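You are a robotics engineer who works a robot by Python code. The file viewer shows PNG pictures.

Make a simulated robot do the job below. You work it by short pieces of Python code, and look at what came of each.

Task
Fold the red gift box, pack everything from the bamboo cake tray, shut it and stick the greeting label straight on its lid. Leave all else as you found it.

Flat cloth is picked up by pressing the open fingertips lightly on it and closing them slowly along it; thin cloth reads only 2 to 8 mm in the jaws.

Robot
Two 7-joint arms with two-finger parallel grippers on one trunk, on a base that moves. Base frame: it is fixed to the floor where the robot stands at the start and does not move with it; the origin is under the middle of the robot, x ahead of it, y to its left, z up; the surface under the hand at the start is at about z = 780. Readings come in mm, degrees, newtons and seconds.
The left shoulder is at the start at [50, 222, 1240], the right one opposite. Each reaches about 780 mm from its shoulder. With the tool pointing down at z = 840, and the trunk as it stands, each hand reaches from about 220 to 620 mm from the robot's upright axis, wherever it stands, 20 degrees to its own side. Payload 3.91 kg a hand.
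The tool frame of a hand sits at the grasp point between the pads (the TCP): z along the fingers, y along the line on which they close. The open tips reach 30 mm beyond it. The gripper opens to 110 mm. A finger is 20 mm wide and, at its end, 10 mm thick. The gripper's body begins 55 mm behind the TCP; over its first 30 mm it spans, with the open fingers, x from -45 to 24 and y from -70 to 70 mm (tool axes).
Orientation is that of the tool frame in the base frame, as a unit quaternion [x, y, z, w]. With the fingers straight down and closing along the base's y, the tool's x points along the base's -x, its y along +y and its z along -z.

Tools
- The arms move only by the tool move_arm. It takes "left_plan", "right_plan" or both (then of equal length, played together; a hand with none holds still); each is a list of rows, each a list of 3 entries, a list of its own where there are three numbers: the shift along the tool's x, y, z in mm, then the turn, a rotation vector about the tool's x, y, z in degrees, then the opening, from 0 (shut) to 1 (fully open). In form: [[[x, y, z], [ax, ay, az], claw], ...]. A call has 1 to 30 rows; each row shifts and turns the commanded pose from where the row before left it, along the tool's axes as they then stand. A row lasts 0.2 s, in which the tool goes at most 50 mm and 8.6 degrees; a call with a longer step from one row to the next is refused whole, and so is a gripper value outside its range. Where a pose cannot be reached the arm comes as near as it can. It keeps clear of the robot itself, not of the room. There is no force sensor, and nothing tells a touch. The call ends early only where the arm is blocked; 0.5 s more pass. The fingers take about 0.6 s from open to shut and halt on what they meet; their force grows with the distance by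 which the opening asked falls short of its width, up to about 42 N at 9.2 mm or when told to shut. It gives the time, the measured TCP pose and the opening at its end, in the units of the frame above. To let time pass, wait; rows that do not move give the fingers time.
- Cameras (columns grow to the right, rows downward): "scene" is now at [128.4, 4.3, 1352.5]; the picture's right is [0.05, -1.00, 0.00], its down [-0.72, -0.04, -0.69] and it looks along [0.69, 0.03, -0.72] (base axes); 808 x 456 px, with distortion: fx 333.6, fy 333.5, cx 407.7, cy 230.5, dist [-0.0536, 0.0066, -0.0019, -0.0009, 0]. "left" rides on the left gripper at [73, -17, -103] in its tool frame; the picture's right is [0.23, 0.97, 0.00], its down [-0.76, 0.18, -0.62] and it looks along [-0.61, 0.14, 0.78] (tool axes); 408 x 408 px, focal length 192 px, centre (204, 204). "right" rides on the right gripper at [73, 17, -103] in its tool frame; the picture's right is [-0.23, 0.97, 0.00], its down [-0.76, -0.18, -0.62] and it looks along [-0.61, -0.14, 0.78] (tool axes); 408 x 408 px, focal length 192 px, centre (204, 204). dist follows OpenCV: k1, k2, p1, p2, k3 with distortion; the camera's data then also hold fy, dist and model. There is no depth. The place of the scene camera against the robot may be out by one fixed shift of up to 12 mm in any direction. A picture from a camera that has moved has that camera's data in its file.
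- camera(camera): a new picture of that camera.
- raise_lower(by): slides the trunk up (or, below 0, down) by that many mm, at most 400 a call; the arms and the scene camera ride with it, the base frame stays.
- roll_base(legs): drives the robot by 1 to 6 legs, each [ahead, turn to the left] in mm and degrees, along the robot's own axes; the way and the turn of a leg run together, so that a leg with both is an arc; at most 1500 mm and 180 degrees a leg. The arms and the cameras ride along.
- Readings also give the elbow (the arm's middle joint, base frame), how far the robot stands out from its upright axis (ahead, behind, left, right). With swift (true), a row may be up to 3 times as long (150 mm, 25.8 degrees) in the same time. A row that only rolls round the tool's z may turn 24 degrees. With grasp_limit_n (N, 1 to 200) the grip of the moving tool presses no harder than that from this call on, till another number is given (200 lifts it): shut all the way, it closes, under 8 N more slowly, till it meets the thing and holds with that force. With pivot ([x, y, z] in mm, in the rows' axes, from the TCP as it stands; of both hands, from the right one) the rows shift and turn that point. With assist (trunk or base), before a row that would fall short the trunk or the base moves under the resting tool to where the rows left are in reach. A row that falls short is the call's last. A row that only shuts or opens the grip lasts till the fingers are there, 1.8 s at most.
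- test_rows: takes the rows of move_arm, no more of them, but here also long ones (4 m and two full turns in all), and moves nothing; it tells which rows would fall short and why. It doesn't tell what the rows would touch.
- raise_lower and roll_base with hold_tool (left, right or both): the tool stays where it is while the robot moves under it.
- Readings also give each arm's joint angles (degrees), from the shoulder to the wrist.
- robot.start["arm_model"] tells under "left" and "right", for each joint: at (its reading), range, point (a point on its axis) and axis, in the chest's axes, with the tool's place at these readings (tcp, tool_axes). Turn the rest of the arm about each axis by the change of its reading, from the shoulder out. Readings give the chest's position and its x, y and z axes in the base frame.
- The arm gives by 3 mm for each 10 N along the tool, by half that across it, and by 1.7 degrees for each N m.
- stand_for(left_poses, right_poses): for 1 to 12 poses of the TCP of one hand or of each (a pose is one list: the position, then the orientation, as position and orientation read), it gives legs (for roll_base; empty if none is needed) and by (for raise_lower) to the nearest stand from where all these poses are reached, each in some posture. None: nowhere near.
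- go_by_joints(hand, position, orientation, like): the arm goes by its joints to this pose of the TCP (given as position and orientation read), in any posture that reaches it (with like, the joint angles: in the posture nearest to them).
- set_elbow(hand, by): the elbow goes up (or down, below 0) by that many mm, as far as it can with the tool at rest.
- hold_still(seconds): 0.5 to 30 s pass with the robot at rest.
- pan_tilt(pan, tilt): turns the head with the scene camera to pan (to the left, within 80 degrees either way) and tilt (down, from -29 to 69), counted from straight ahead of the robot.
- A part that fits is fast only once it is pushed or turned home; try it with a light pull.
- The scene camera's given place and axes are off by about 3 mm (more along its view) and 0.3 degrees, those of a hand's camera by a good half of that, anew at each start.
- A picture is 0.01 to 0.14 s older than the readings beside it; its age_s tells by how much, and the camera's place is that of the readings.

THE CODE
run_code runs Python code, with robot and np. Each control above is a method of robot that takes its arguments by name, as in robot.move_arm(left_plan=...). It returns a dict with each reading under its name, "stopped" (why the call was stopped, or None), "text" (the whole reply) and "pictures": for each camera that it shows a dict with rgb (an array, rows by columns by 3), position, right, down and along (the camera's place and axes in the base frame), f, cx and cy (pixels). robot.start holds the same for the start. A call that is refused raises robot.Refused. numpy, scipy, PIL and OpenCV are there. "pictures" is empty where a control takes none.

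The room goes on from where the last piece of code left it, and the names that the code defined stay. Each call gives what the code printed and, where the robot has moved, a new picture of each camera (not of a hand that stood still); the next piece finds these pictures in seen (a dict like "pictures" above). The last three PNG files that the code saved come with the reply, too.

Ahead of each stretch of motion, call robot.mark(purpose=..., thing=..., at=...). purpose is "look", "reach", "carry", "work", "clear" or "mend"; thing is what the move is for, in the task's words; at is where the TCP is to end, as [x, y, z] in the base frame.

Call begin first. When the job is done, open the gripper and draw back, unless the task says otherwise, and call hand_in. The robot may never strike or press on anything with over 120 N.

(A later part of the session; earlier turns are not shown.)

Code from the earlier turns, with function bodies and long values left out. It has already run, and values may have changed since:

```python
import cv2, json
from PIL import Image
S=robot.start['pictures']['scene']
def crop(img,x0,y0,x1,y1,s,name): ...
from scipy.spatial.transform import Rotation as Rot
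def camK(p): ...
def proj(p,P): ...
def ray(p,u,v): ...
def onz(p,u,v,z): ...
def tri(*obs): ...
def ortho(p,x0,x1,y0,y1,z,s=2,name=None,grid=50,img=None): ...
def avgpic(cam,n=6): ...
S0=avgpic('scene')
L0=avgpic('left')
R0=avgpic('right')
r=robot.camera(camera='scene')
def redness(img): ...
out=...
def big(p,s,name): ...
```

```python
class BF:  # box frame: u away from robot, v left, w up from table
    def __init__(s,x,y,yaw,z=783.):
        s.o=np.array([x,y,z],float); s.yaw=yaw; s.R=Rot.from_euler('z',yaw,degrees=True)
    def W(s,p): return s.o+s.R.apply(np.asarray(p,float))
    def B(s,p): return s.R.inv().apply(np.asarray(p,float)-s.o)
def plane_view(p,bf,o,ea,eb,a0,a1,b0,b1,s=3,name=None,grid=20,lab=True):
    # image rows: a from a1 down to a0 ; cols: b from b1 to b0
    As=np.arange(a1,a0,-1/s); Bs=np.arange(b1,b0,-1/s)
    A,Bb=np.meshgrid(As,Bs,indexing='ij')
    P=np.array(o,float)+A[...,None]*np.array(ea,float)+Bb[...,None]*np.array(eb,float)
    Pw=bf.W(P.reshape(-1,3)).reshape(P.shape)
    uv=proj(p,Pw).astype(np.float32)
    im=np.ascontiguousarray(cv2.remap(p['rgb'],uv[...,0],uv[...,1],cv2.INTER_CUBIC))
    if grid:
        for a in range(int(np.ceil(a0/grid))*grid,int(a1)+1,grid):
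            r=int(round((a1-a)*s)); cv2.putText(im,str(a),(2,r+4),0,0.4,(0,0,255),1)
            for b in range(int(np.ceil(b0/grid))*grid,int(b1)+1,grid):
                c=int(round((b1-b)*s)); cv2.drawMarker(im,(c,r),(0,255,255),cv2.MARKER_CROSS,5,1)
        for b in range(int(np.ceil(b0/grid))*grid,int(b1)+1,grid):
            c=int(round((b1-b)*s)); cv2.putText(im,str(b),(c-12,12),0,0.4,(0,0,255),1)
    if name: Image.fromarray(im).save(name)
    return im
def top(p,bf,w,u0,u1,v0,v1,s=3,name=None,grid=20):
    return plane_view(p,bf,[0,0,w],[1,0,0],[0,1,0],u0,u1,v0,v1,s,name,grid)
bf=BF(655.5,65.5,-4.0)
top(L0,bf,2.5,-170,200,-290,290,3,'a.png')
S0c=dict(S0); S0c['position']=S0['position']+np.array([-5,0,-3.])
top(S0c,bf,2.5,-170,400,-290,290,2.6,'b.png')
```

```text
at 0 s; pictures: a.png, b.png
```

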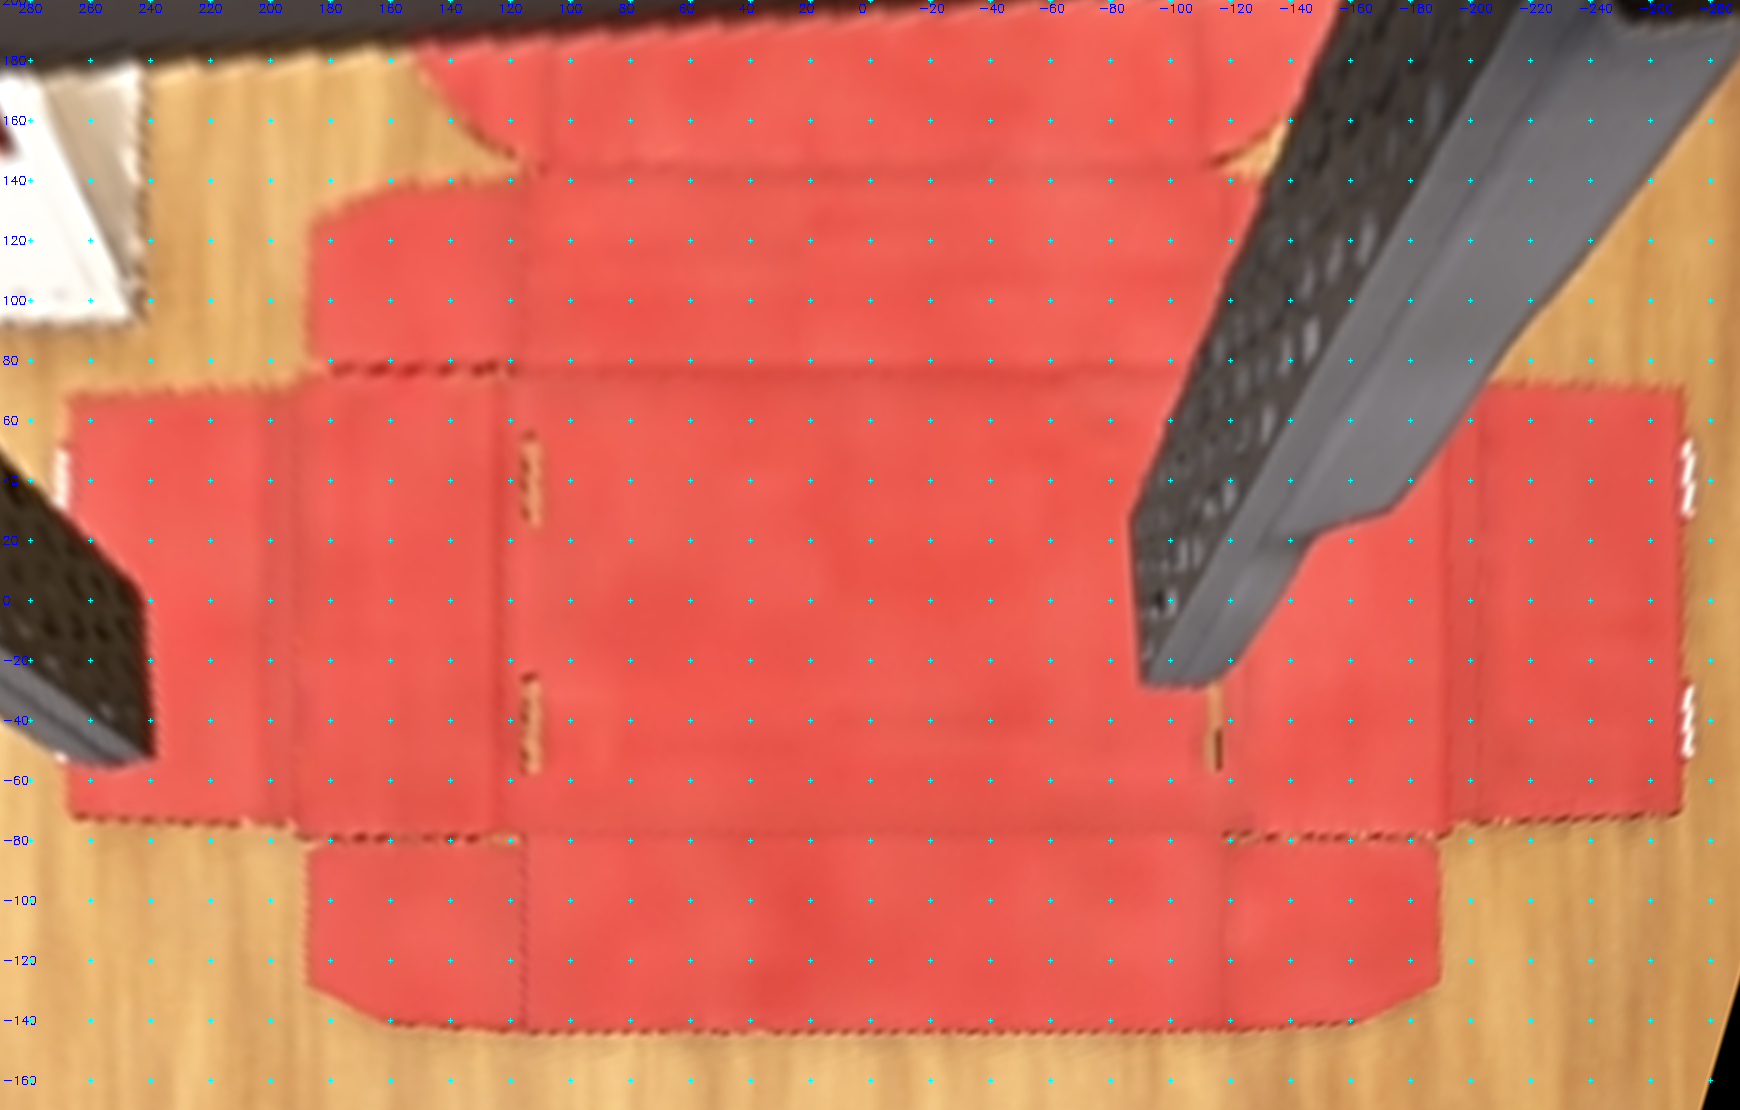

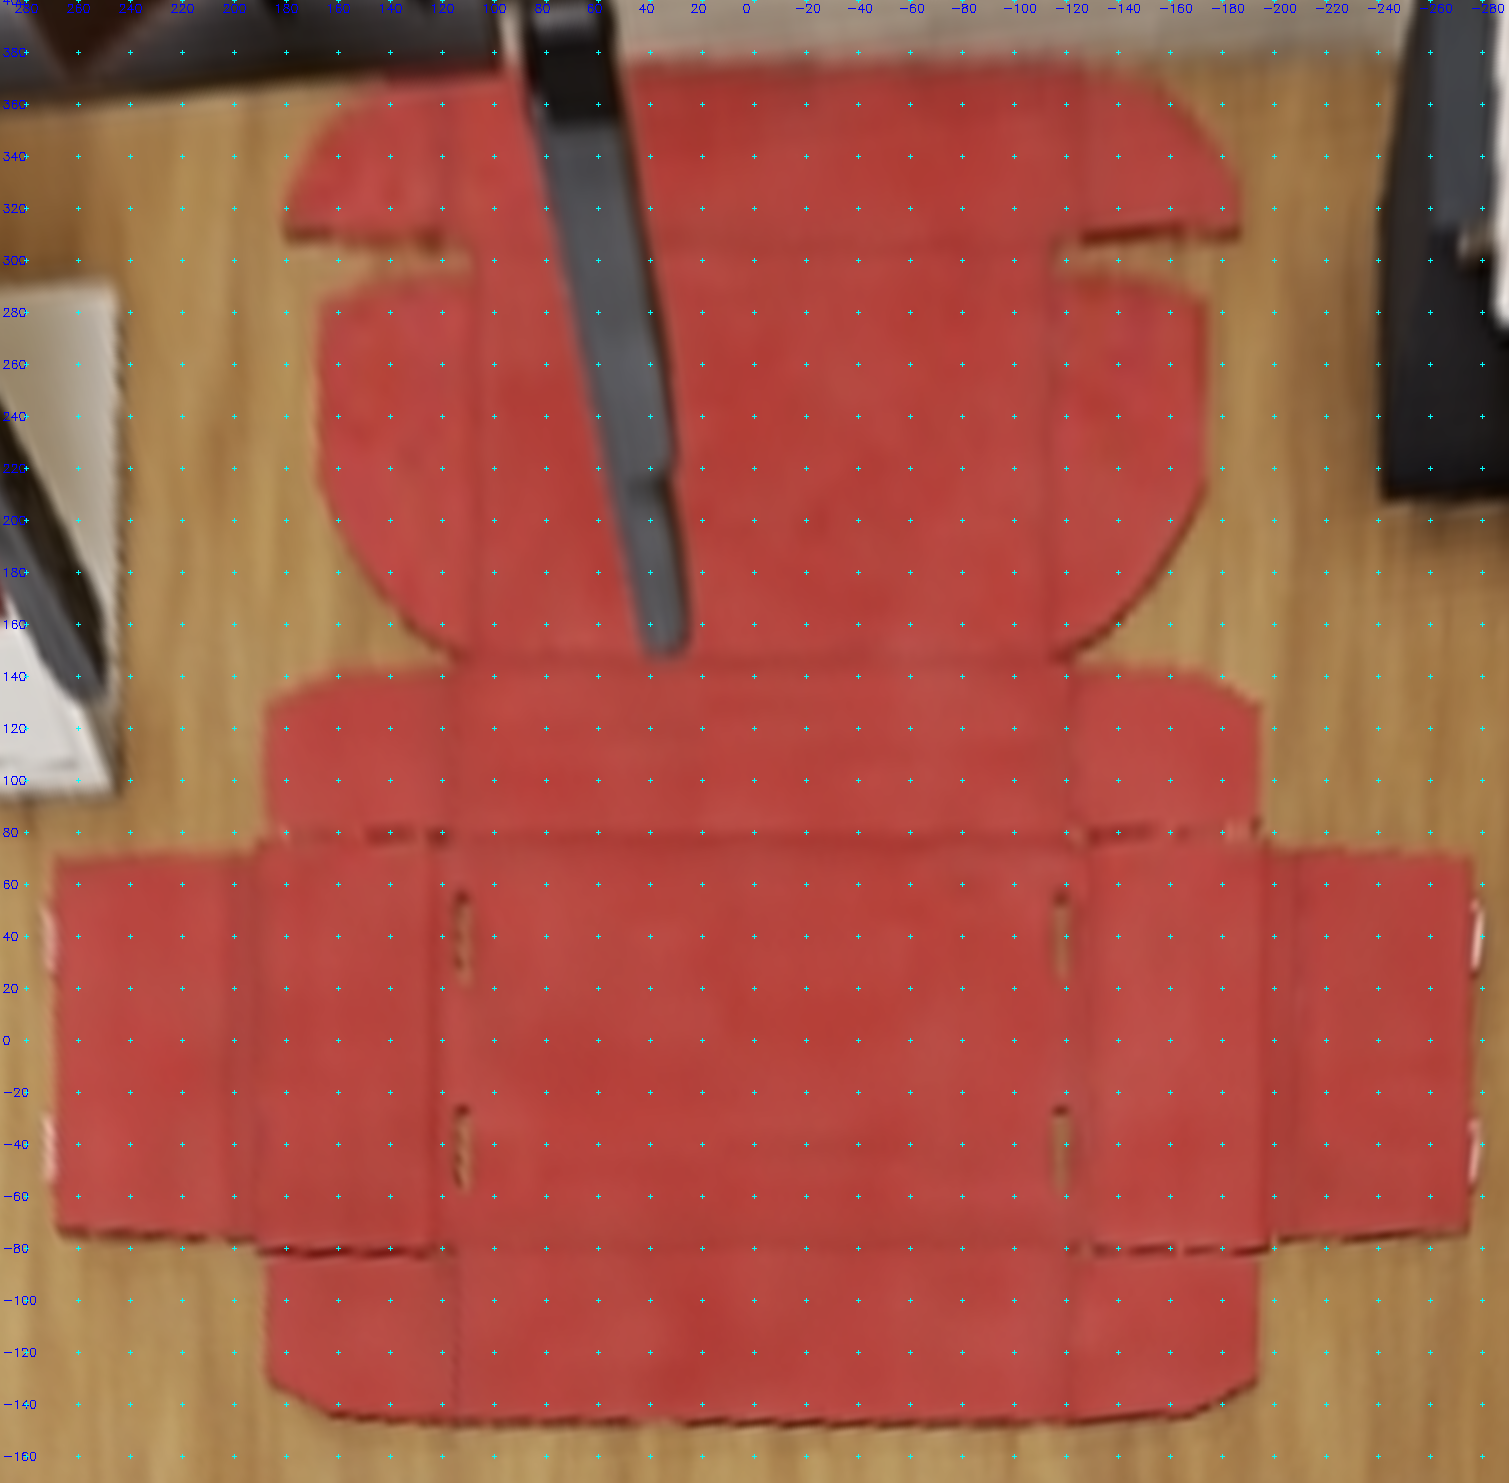

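```python
class TF:
    def __init__(s,pos,q): s.o=np.array(pos,float); s.R=Rot.from_quat(q)
    def W(s,p): return s.o+s.R.apply(np.asarray(p,float))
tl=TF(robot.start['left_position'],robot.start['left_orientation'])
S0c=dict(S0); S0c['position']=S0['position']+np.array([0,0,0.])
a=plane_view(S0c,tl,[10,0,0],[0,0,-1],[0,1,0],-50,220,-110,110,4,'a.png',grid=10)
b=plane_view(L0,tl,[10,0,0],[0,0,-1],[0,1,0],-45,70,-90,90,7,'b.png',grid=10)
AM=robot.start['arm_model']
def fk(side,q,full=False):
    m=AM[side]; R=np.eye(3); t=np.zeros(3); pts=[]; axs=[]
    for i in range(7):
        p=np.array(m['point'][i]); ax=np.array(m['axis'][i]); ax=ax/np.linalg.norm(ax)
        pts.append(R@p+t); axs.append(R@ax)
        Ri=Rot.from_rotvec(ax*np.radians(q[i]-m['at'][i])).as_matrix()
        t=R@(p-Ri@p)+t; R=R@Ri
    tcp=R@np.array(m['tcp'])+t; T=R@np.array(m['tool_axes']).T
    return (tcp,T,np.array(pts),np.array(axs)) if full else (tcp,T)
for s in ['left','right']:
    tcp,T,pts,axs=fk(s,np.zeros(7),True); print(s,tcp.round(1),T.round(2),pts.round(1),axs.round(2),sep='\n')
```

```text
left
[  49.9  222.1 -775.5]
[[-1.  0.  0.]
 [ 0.  1. -0.]
 [-0. -0. -1.]]
[[  50.   157.8    0. ]
 [  50.   222.2    0. ]
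 [  50.1  222.2  -89.3]
 [  70.1  222.2 -297.6]
 [  50.1  222.1 -389.7]
 [  50.1  222.1 -585.5]
 [  49.9  222.1 -640.5]]
[[ 0. -1.  0.]
 [ 1.  0.  0.]
 [-0. -0.  1.]
 [-0. -1. -0.]
 [-0.  0.  1.]
 [-0. -1.  0.]
 [-0.  0.  1.]]
right
[  50.1 -222.2 -775.6]
[[-1.  0.  0.]
 [ 0.  1. -0.]
 [-0. -0. -1.]]
[[  50.  -157.8    0. ]
 [  50.  -222.2    0. ]
 [  50.  -222.2  -89.3]
 [  70.  -222.3 -297.6]
 [  50.  -222.2 -389.8]
 [  50.  -222.2 -585.6]
 [  50.  -222.3 -640.6]]
[[ 0. -1.  0.]
 [-1.  0. -0.]
 [ 0.  0. -1.]
 [-0. -1. -0.]
 [ 0. -0. -1.]
 [-0. -1.  0.]
 [ 0. -0. -1.]]
at 0 s; pictures: a.png, b.png
```

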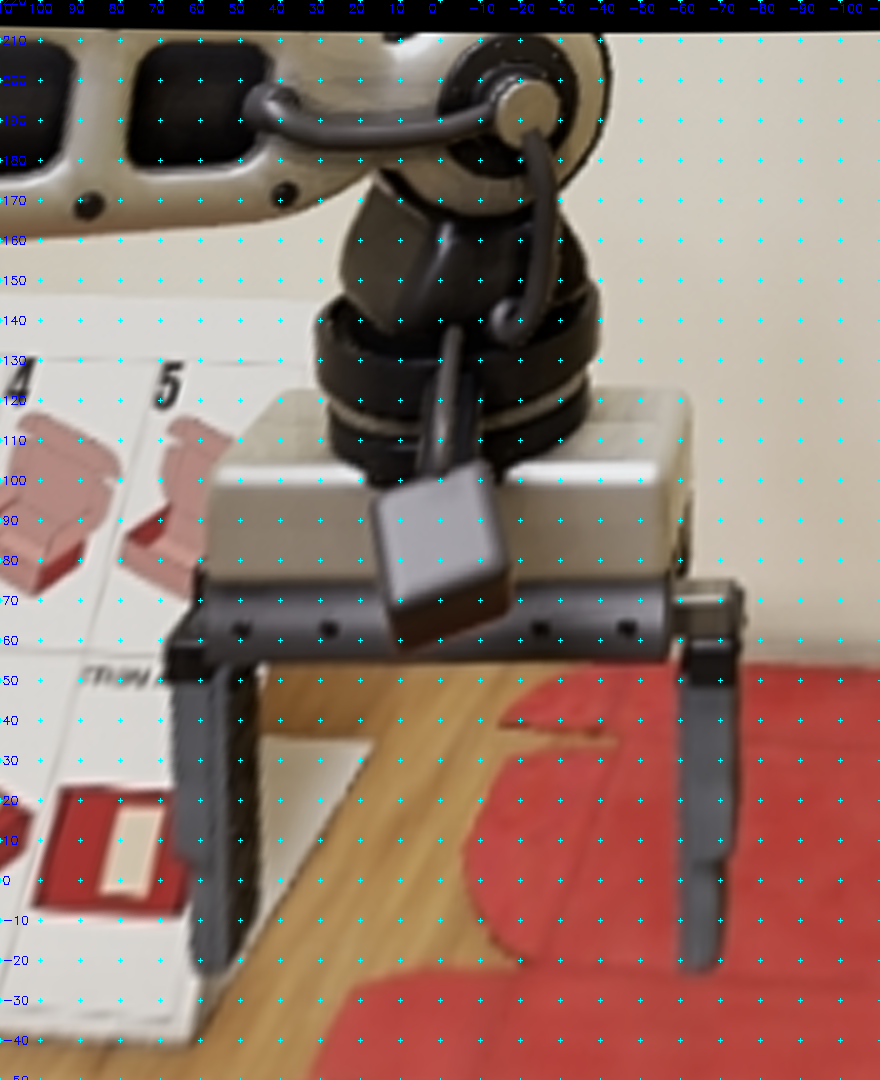

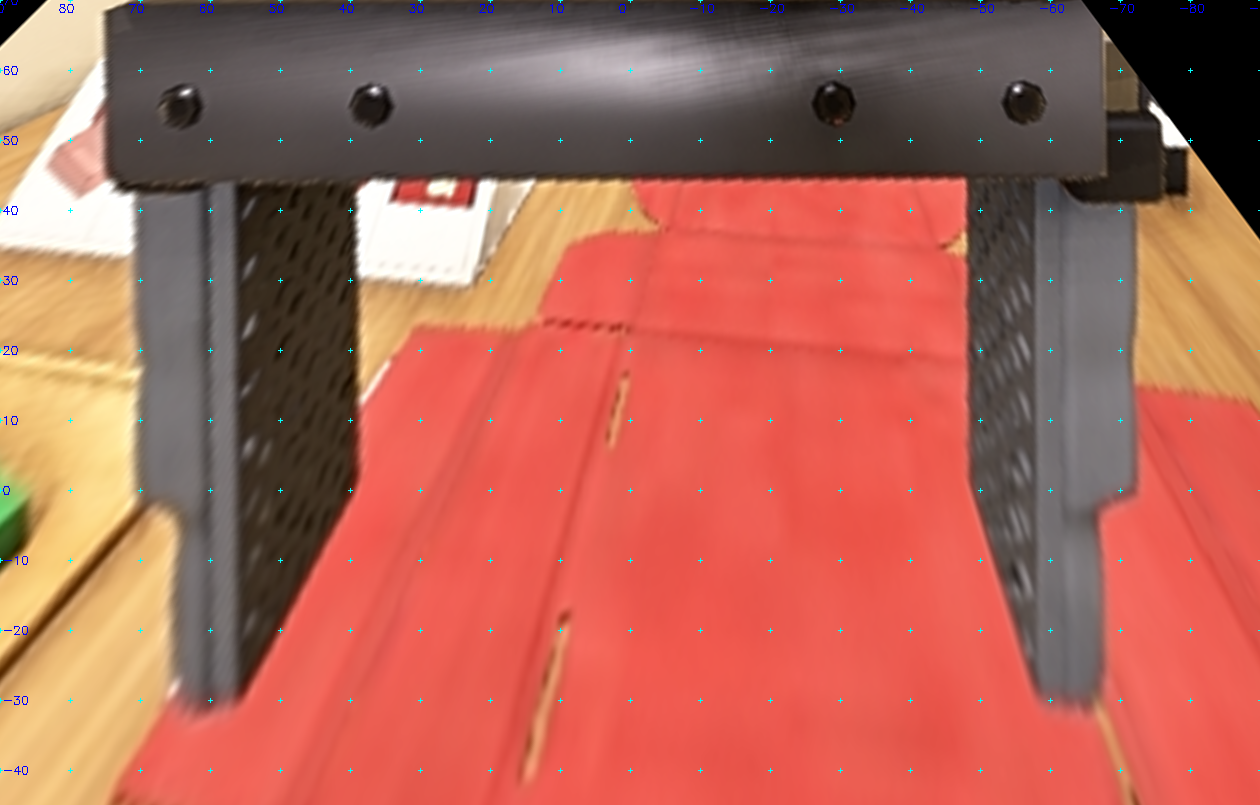

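```python
from scipy.spatial.transform import Slerp
from scipy.interpolate import PchipInterpolator
ST={k:v for k,v in robot.start.items()}
CMD={s:dict(p=np.array(ST[s+'_position'],float),R=Rot.from_quat(ST[s+'_orientation']),g=1.0) for s in ['left','right']}
def sync(r=None,sides=('left','right')):
    r=r or ST
    for s in sides:
        CMD[s]['p']=np.array(r[s+'_position'],float); CMD[s]['R']=Rot.from_quat(r[s+'_orientation'])
def upd(r):
    for k,v in r.items():
        if k not in('pictures',): ST[k]=v
DOWN=Rot.from_quat([0,1,0,0])
def ori(yaw=0,fwd=0,left=0):
    # tool down, spun by yaw about vertical; then fingers tipped toward +u by fwd, toward +v by left (box frame)
    return Rot.from_rotvec([np.radians(left),0,0])*Rot.from_rotvec([0,-np.radians(fwd),0])*Rot.from_euler('z',yaw,degrees=True)*DOWN
def ik(side,p,R,q0,chest=None,it=200):
    # p,R base frame ; chest=(pos,yawdeg)
    if chest is None: chest=(np.array(ST['chest position']),ST['robot x, y, heading'][2])
    Rc=Rot.from_euler('z',chest[1],degrees=True)
    pl=Rc.inv().apply(np.array(p)-chest[0]); Rl=(Rc.inv()*R).as_matrix()
    q=np.array(q0,float); rg=np.array(AM[side]['range'])
    for _ in range(it):
        t,T,pts,axs=fk(side,q,True)
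        e=np.r_[(pl-t)/300,Rot.from_matrix(Rl@T.T).as_rotvec()]
        if np.linalg.norm(e)<3e-4: break
        J=np.vstack([np.cross(axs,t-pts).T/300,axs.T])
        act=np.ones(7)
        for _2 in range(3):
            Ja=J*act
            dq=Ja.T@np.linalg.solve(Ja@Ja.T+1e-3*np.eye(6),e)
            m=np.abs(dq).max()
            if m>0.15: dq*=0.15/m
            qn=q+np.degrees(dq); bad=((qn<rg[:,0])|(qn>rg[:,1]))&(act>0)
            if not bad.any(): break
            act[bad]=0
        q=np.clip(qn,rg[:,0],rg[:,1])
    t,T,pts,axs=fk(side,q,True)
    return q,np.linalg.norm(pl-t),np.degrees(np.linalg.norm(Rot.from_matrix(Rl@T.T).as_rotvec())),Rc.apply(pts[3])+chest[0]
r=robot.test_rows(left_plan=[[[0,0,100],[0,0,0],1]],right_plan=[[[-300,0,100],[0,0,0],1]]);print(r)
bf=BF(655.5,64.5,-4.0)
def pose7(pb,Rb): return list(bf.W(pb))+list((bf.R*Rb).as_quat())
print(robot.stand_for(left_poses=[pose7([0,270,30],ori(0)),pose7([130,200,30],ori(0)),[700,640,820,0,1,0,0],[600,690,820,0,1,0,0]],right_poses=[pose7([0,-270,30],ori(0)),pose7([130,-200,30],ori(0)),pose7([-145,0,30],ori(90))]))
```

```text
{'stopped': None, 'text': 'right hand would fall short: row 1 (row 1: the arm is stretched; short by 172.0 mm and 0.0 degrees; no clear posture reaches the last pose from here; it does with the base 200.0 mm ahead and 0.0 to the left and the trunk moved by -150.0; with assist the robot looks for a place from which the rows are in reach)', 'right hand would fall short': 'row 1 (row 1: the arm is stretched; short by 172.0 mm and 0.0 degrees; no clear posture reaches the last pose from here; it does with the base 200.0 mm ahead and 0.0 to the left and the trunk moved by -150.0; with assist the robot looks for a place from which the rows are in reach)', 'pictures': {}}
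{'stopped': None, 'text': 'legs: [[0.0, 26.6], [335.4, 0.0], [0.0, -26.6]]\nby: -200.0', 'legs': [[0.0, 26.6], [335.4, 0.0], [0.0, -26.6]], 'by': -200.0, 'pictures': {}}
at 0 s; pictures: scene
```

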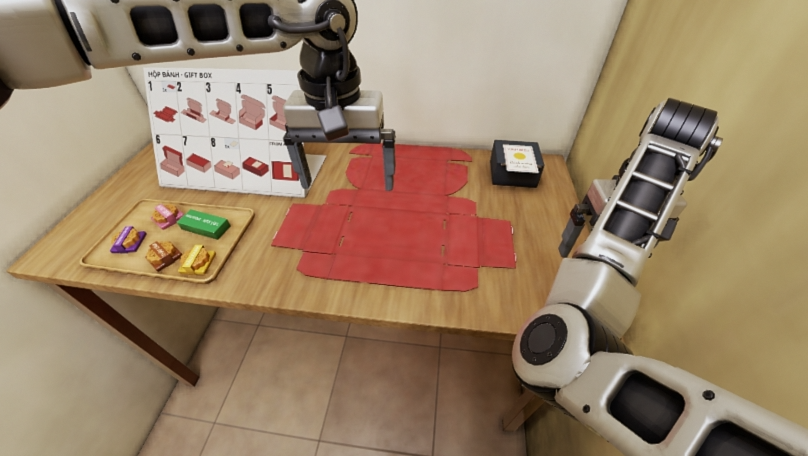

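```python
robot.mark(purpose="look",thing="room for the base under the table",at=list(ST['left_position']))
r=robot.pan_tilt(pan=0,tilt=60); upd(r); print(r['text'])
```

```text
clock: 1.2
left_position: [510.5, 114.8, 1067.8]
left_orientation: [-0.001, 1.0, 0.0, 0.001]
left_width: 110.3
left_joint angles: [101.6, 25.4, -104.3, 80.7, -78.1, 82.6, -126.7]
left_elbow: [327.1, 331.2, 1289.4]
right_position: [482.0, -282.4, 965.1]
right_orientation: [0.0, 1.0, 0.0, 0.0]
right_width: 109.9
right_joint angles: [43.8, -19.2, 34.7, 89.3, -40.7, -115.2, -36.2]
right_elbow: [258.0, -133.7, 1045.1]
trunk travel left (down, up): [-482.0, 0.0]
robot x, y, heading: [2.2, -0.7, -0.1]
stands out: [557.0, 293.0, 402.0, 352.0]
chest position: [-1.4, -0.6, 1240.7]
chest axes: [[1.0, 0.0, 0.0], [0.0, 1.0, 0.0], [0.0, 0.0, 1.0]]
head pan, tilt: [0.1, 60.1]
at 1 s; pictures: scene
```

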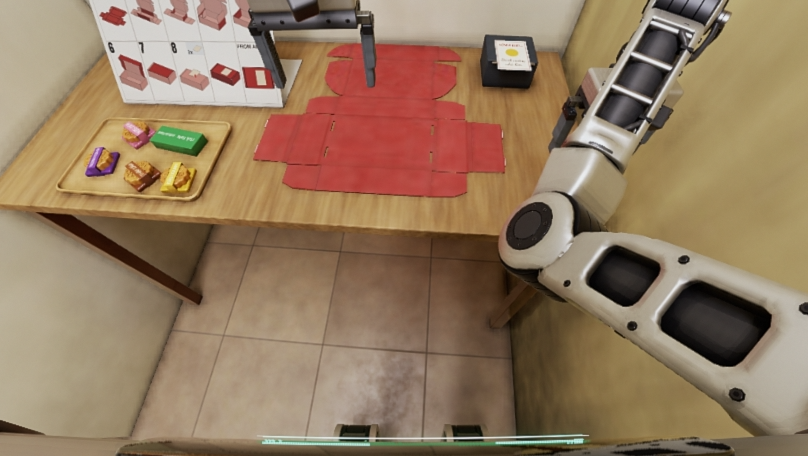

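```python
S1=avgpic('scene')
for n,(u,v,z) in dict(wallR1=(513,360,0),wallR2=(516,430,0),wallL=(135,435,0),wallL2=(210,228,0),wheelL=(357,424,150),wheelR=(463,424,150),legR=(497,326,0),legL=(195,302,0),back=(345,232,0)).items(): print(n,onz(S1,u,v,z).round())
print(S1['position'],S1['along'])
def swivel_sols(side,pb,Rb,chest,n=40,seed=0):
    rng=np.random.default_rng(seed); out=[]
    rg=np.array(AM[side]['range'])
    for i in range(n):
        q0=np.array([rng.uniform(0,100),rng.uniform(0,70),rng.uniform(-100,0),rng.uniform(40,110),rng.uniform(-150,150),rng.choice([-70,70]),rng.uniform(-150,150)])
        q,ep,er,el=ik(side,bf.W(pb),bf.R*Rb,q0,chest,80)
        if ep<1 and er<0.5: out.append((q.round(),el.round()))
    return out
for ch in [(np.array([245,95,1240.]),-4),(np.array([245,95,1160.]),-4)]:
    print(ch)
    for side,pb,Rb in [('right',[-88,-60,32],ori(90)),('right',[-88,-60,32],ori(-90)),('left',[0,80,32],ori(0)),('right',[128,-116,55],ori(0,-20)),('right',[0,-215,32],ori(0))]:
        so=swivel_sols(side,pb,Rb,ch,8)
        print(side,pb,len(so))
        for q,el in so[:3]: print('   ',q,el)
```

```text
wallR1 [ 309. -402.    0.]
wallR2 [  73. -380.    0.]
wallL [ 38. 966.   0.]
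wallL2 [891. 932.   0.]
wheelL [ 97. 158. 150.]
wheelR [  97. -173.  150.]
legR [ 440. -356.    0.]
legL [532. 891.   0.]
back [872. 290.   0.]
[ 112.6    0.  1333.1] [ 4.989e-01  6.000e-04 -8.667e-01]
(array([ 245.,   95., 1240.]), -4)
right [-88, -60, 32] 7
    [  77.   19. -124.  103.   66.  -58.    5.] [ 551. -229. 1166.]
    [  19.   17.  -54.  103. -154.  100.  146.] [ 381. -210.  971.]
    [ 29.  23. -66. 103.  36. -95. -24.] [ 416. -237.  997.]
right [-88, -60, 32] 7
    [ -4. -17. -17. 103. 162. 103. -77.] [283. -38. 956.]
    [  83.   15. -130.  103.   69.  -52. -172.] [ 562. -211. 1190.]
    [  -6.  -21.  -14.  103.  -23. -102.   98.] [279. -17. 964.]
left [0, 80, 32] 6
    [  92.    7. -143.   86.   98.  -37.   75.] [ 609.  314. 1232.]
    [ 27.  12. -46.  86.  28. -97.  44.] [461. 352. 986.]
    [  16.   -5.  -22.   86.    2. -103.   23.] [407. 274. 961.]
right [128, -116, 55] 0
right [0, -215, 32] 6
    [  94.   29. -146.   93.   91.  -35.   63.] [ 536. -282. 1240.]
    [ 26.  34. -44.  93.  42. -90.  37.] [ 391. -295. 1018.]
    [  13.   12.  -13.   93.   15. -103.   14.] [ 359. -193.  959.]
(array([ 245.,   95., 1160.]), -4)
right [-88, -60, 32] 7
    [  96.   16. -129.  114.   79.  -53.    9.] [ 563. -219. 1180.]
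    [  36.   24.  -64.  114. -135.  106.  162.] [ 445. -244.  940.]
    [  34.   22.  -61.  114.   42. -108.  -20.] [ 437. -238.  931.]
right [-88, -60, 32] 5
    [  96.   17. -128.  114.   79.  -54. -171.] [ 563. -222. 1176.]
    [  48.   27.  -76.  114. -127.   97.  -10.] [ 476. -263.  980.]
    [ 51.  28. -80. 114.  55. -95. 172.] [ 485. -267.  993.]
left [0, 80, 32] 6
    [ 106.    7. -145.   97.  108.  -38.   73.] [ 601.  316. 1229.]
    [  32.   13.  -44.   97.   33. -110.   48.] [483. 355. 921.]
    [  30.   11.  -41.   97.   29. -112.   45.] [475. 345. 913.]
right [128, -116, 55] 6
    [  85.   -4. -147.   22.  149.  -86.   16.] [ 574. -117. 1117.]
    [  68.   -2.  -47.   23.   48. -103.   19.] [ 561. -123. 1061.]
    [  65.   -7.  -19.   22.   19. -106.   14.] [ 556. -107. 1052.]
right [0, -215, 32] 6
    [ 106.   34. -145.  104.   95.  -43.   61.] [ 515. -304. 1215.]
    [  31.   38.  -41.  104.   49. -102.   42.] [ 406. -312.  960.]
    [  21.   23.  -22.  104.   31. -113.   28.] [ 387. -249.  909.]
at 1 s; pictures: none, as the robot has not moved
```

```python
robot.mark(purpose="reach",thing="red gift box",at=[775,160,1008])
r=robot.roll_base(legs=[[132,36],[138,-40]]); upd(r); print(r['stopped'])
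r=robot.raise_lower(by=-60); upd(r); print(r['text']); sync()
```

```text
None
clock: 6.7
left_position: [771.2, 152.7, 1009.3]
left_orientation: [0.039, 0.999, 0.0, 0.001]
left_width: 110.3
left_joint angles: [101.6, 25.4, -104.2, 80.7, -78.1, 82.8, -126.7]
left_elbow: [600.5, 385.1, 1227.8]
right_position: [711.3, -242.1, 907.3]
right_orientation: [0.04, 0.999, 0.0, 0.0]
right_width: 109.9
right_joint angles: [44.0, -19.2, 34.6, 89.3, -40.7, -115.3, -36.1]
right_elbow: [500.3, -77.8, 988.6]
trunk travel left (down, up): [-422.0, 60.0]
robot x, y, heading: [251.1, 77.4, -4.7]
stands out: [557.0, 293.0, 402.0, 352.0]
chest position: [253.2, 77.3, 1179.6]
chest axes: [[0.9968, -0.0803, 0.0002], [0.0803, 0.9968, 0.0], [-0.0002, 0.0, 1.0]]
head pan, tilt: [0.1, 60.1]
at 7 s; pictures: scene, right, left
```

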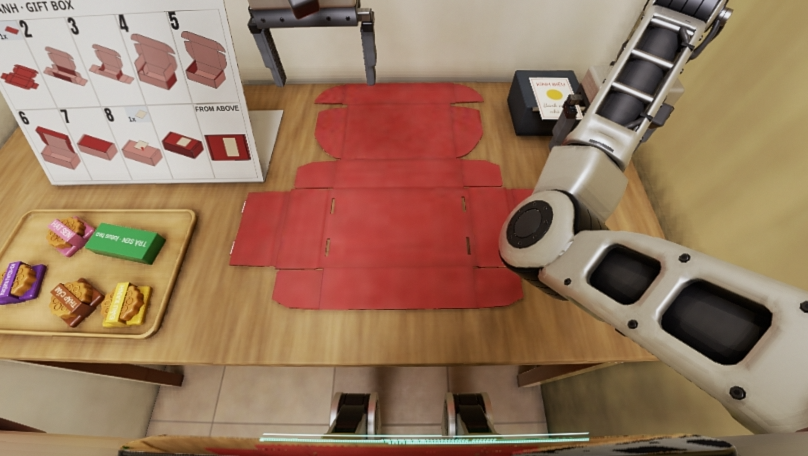

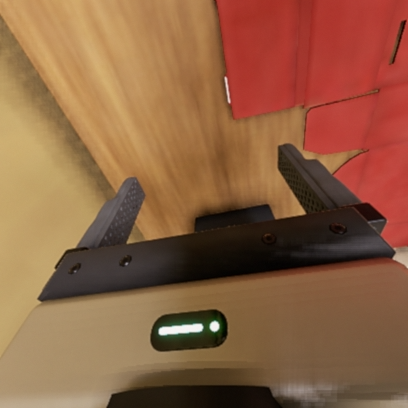

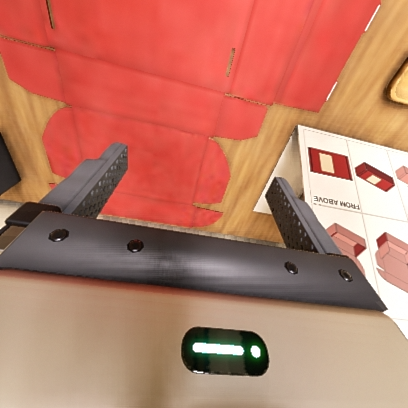

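```python
S2=avgpic('scene'); L2=avgpic('left'); R2=avgpic('right')
crop(S2['rgb'],0,0,280,190,5,'a.png')
crop(R2['rgb'],200,0,408,208,6,'b.png')
crop(L2['rgb'],270,110,408,300,6,'c.png')
```

```text
at 7 s; pictures: a.png, b.png, c.png
```

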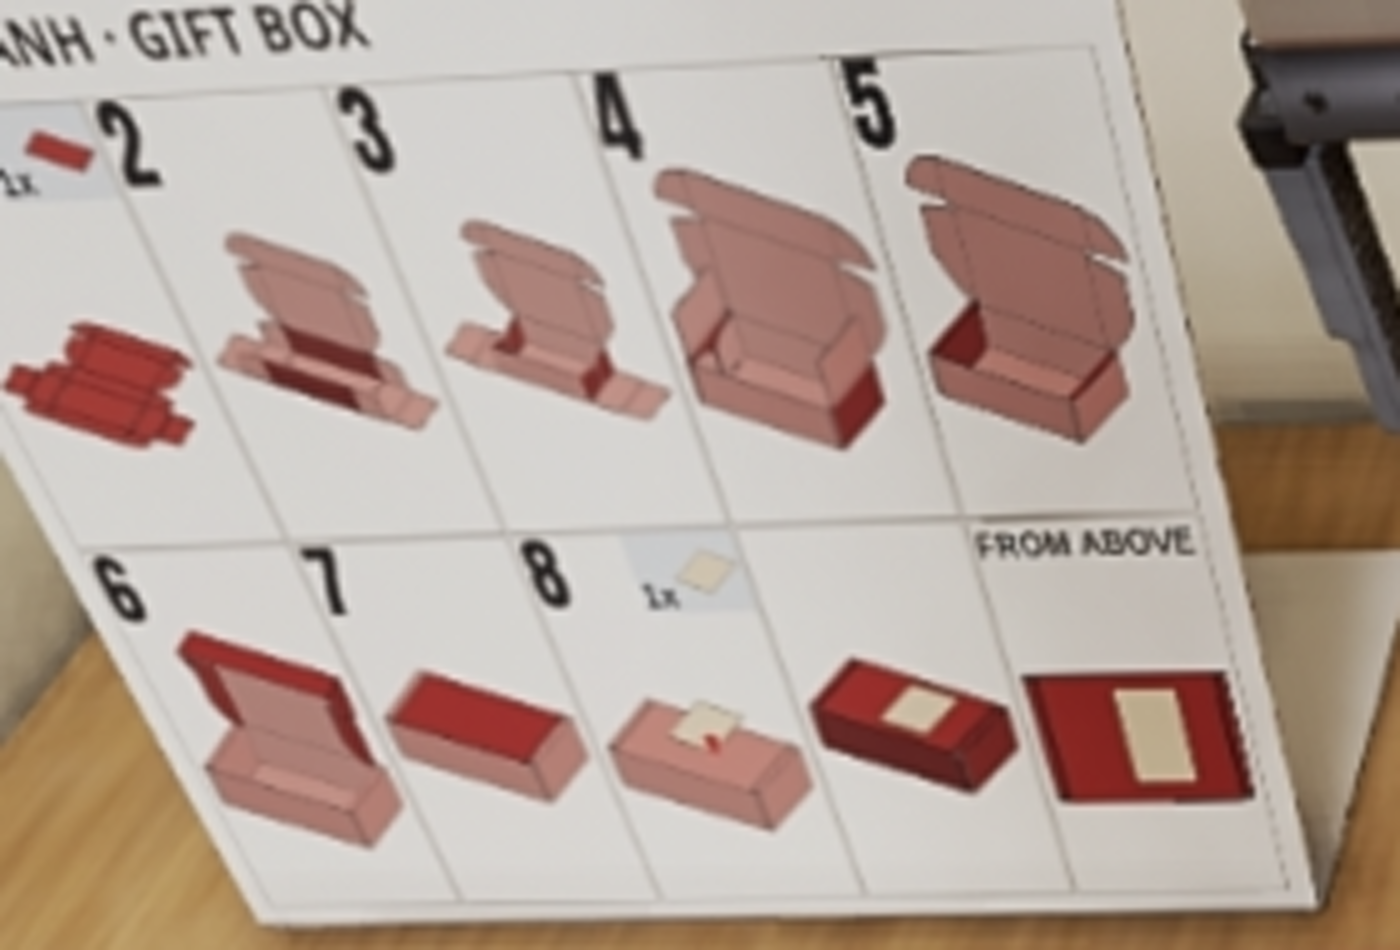

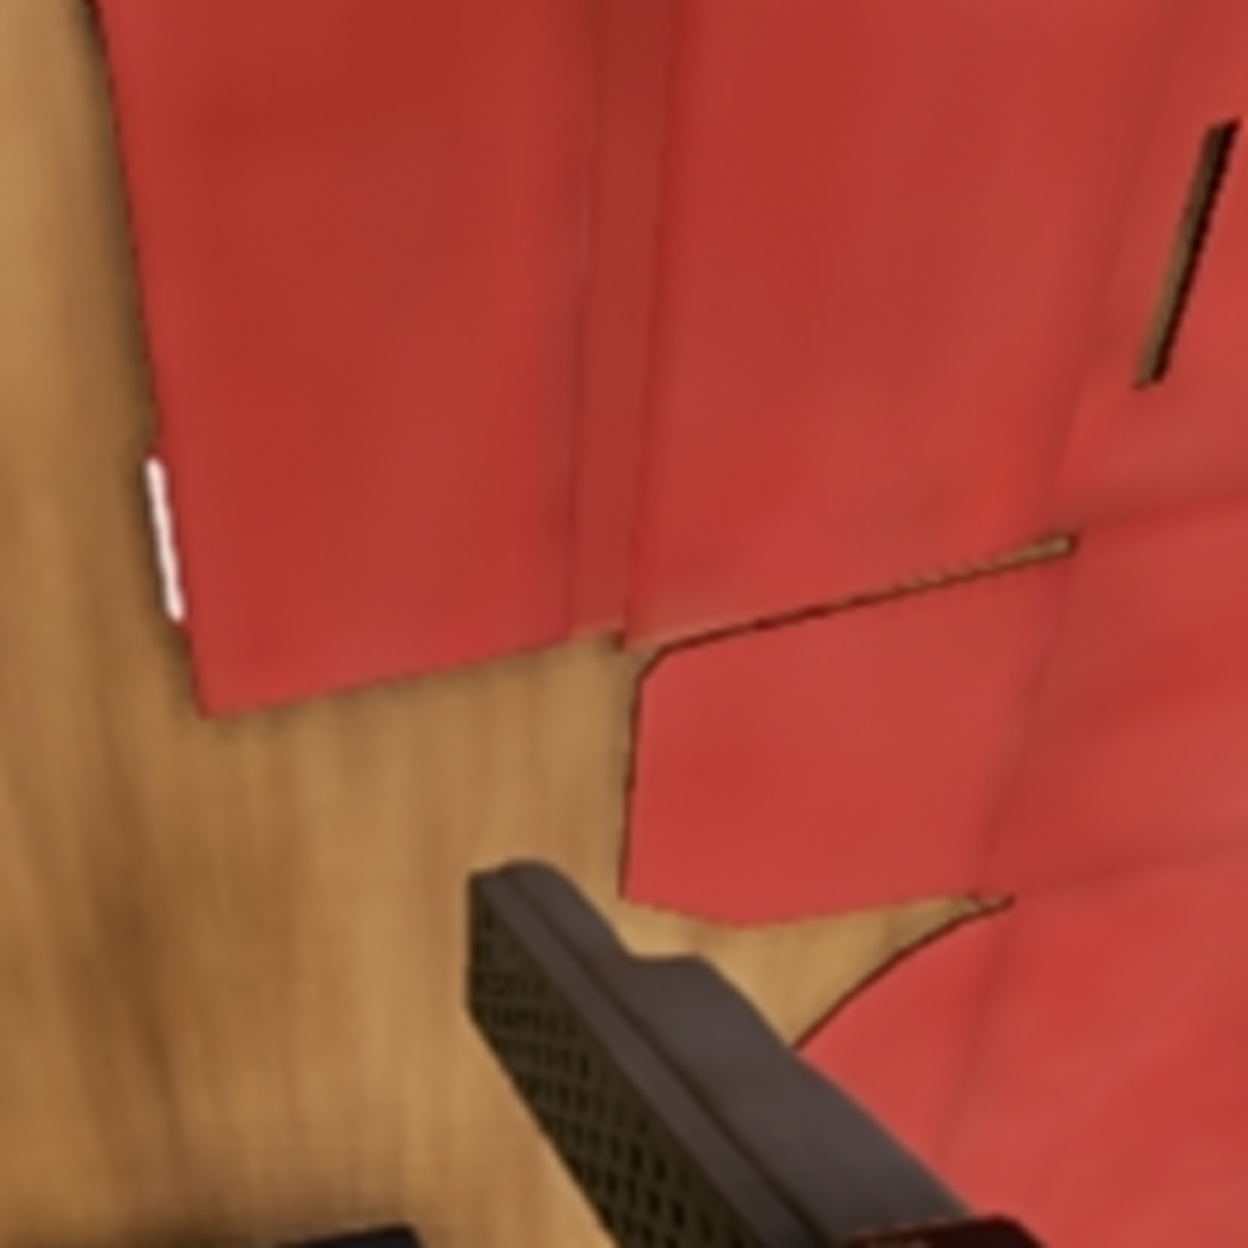

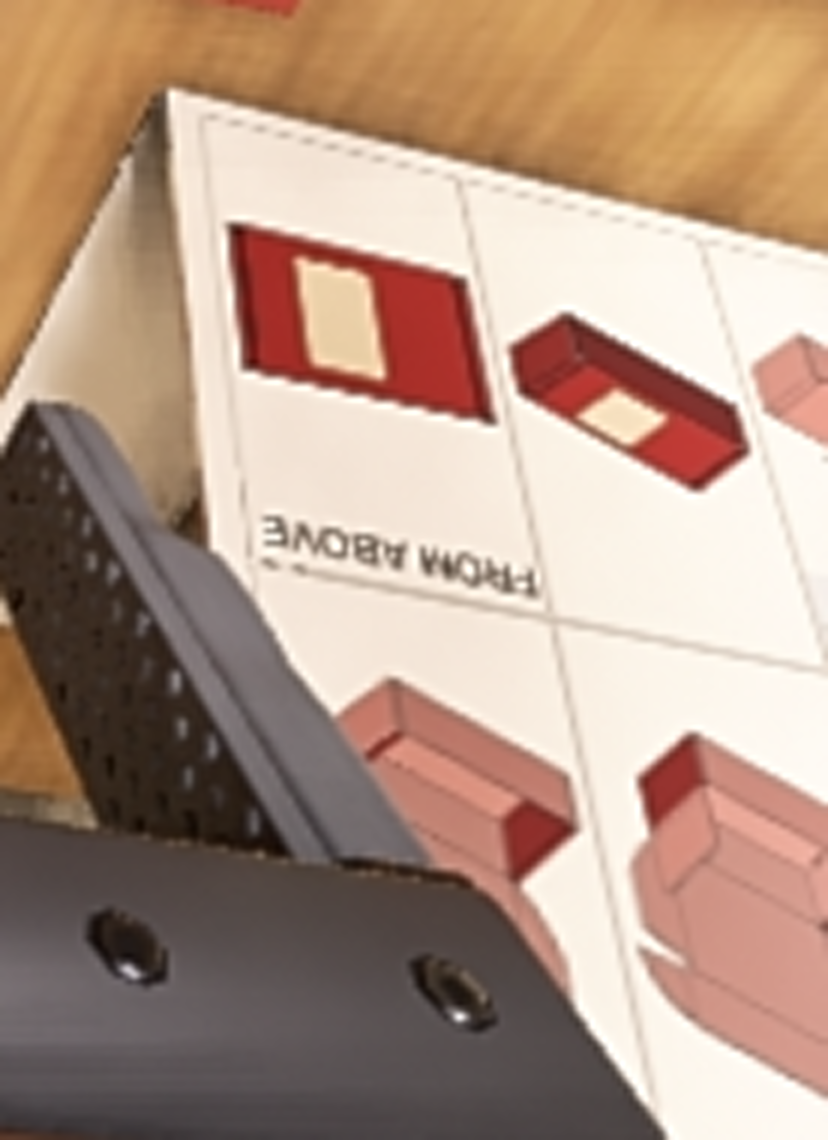

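```python
top(L2,bf,2.5,0,390,-290,290,3,'a.png')
top(R2,bf,2.5,0,220,-290,-80,5,'b.png',grid=10)
top(S2,bf,2.5,-170,390,-290,290,2.6,'c.png')
```

```text
at 7 s; pictures: a.png, b.png, c.png
```

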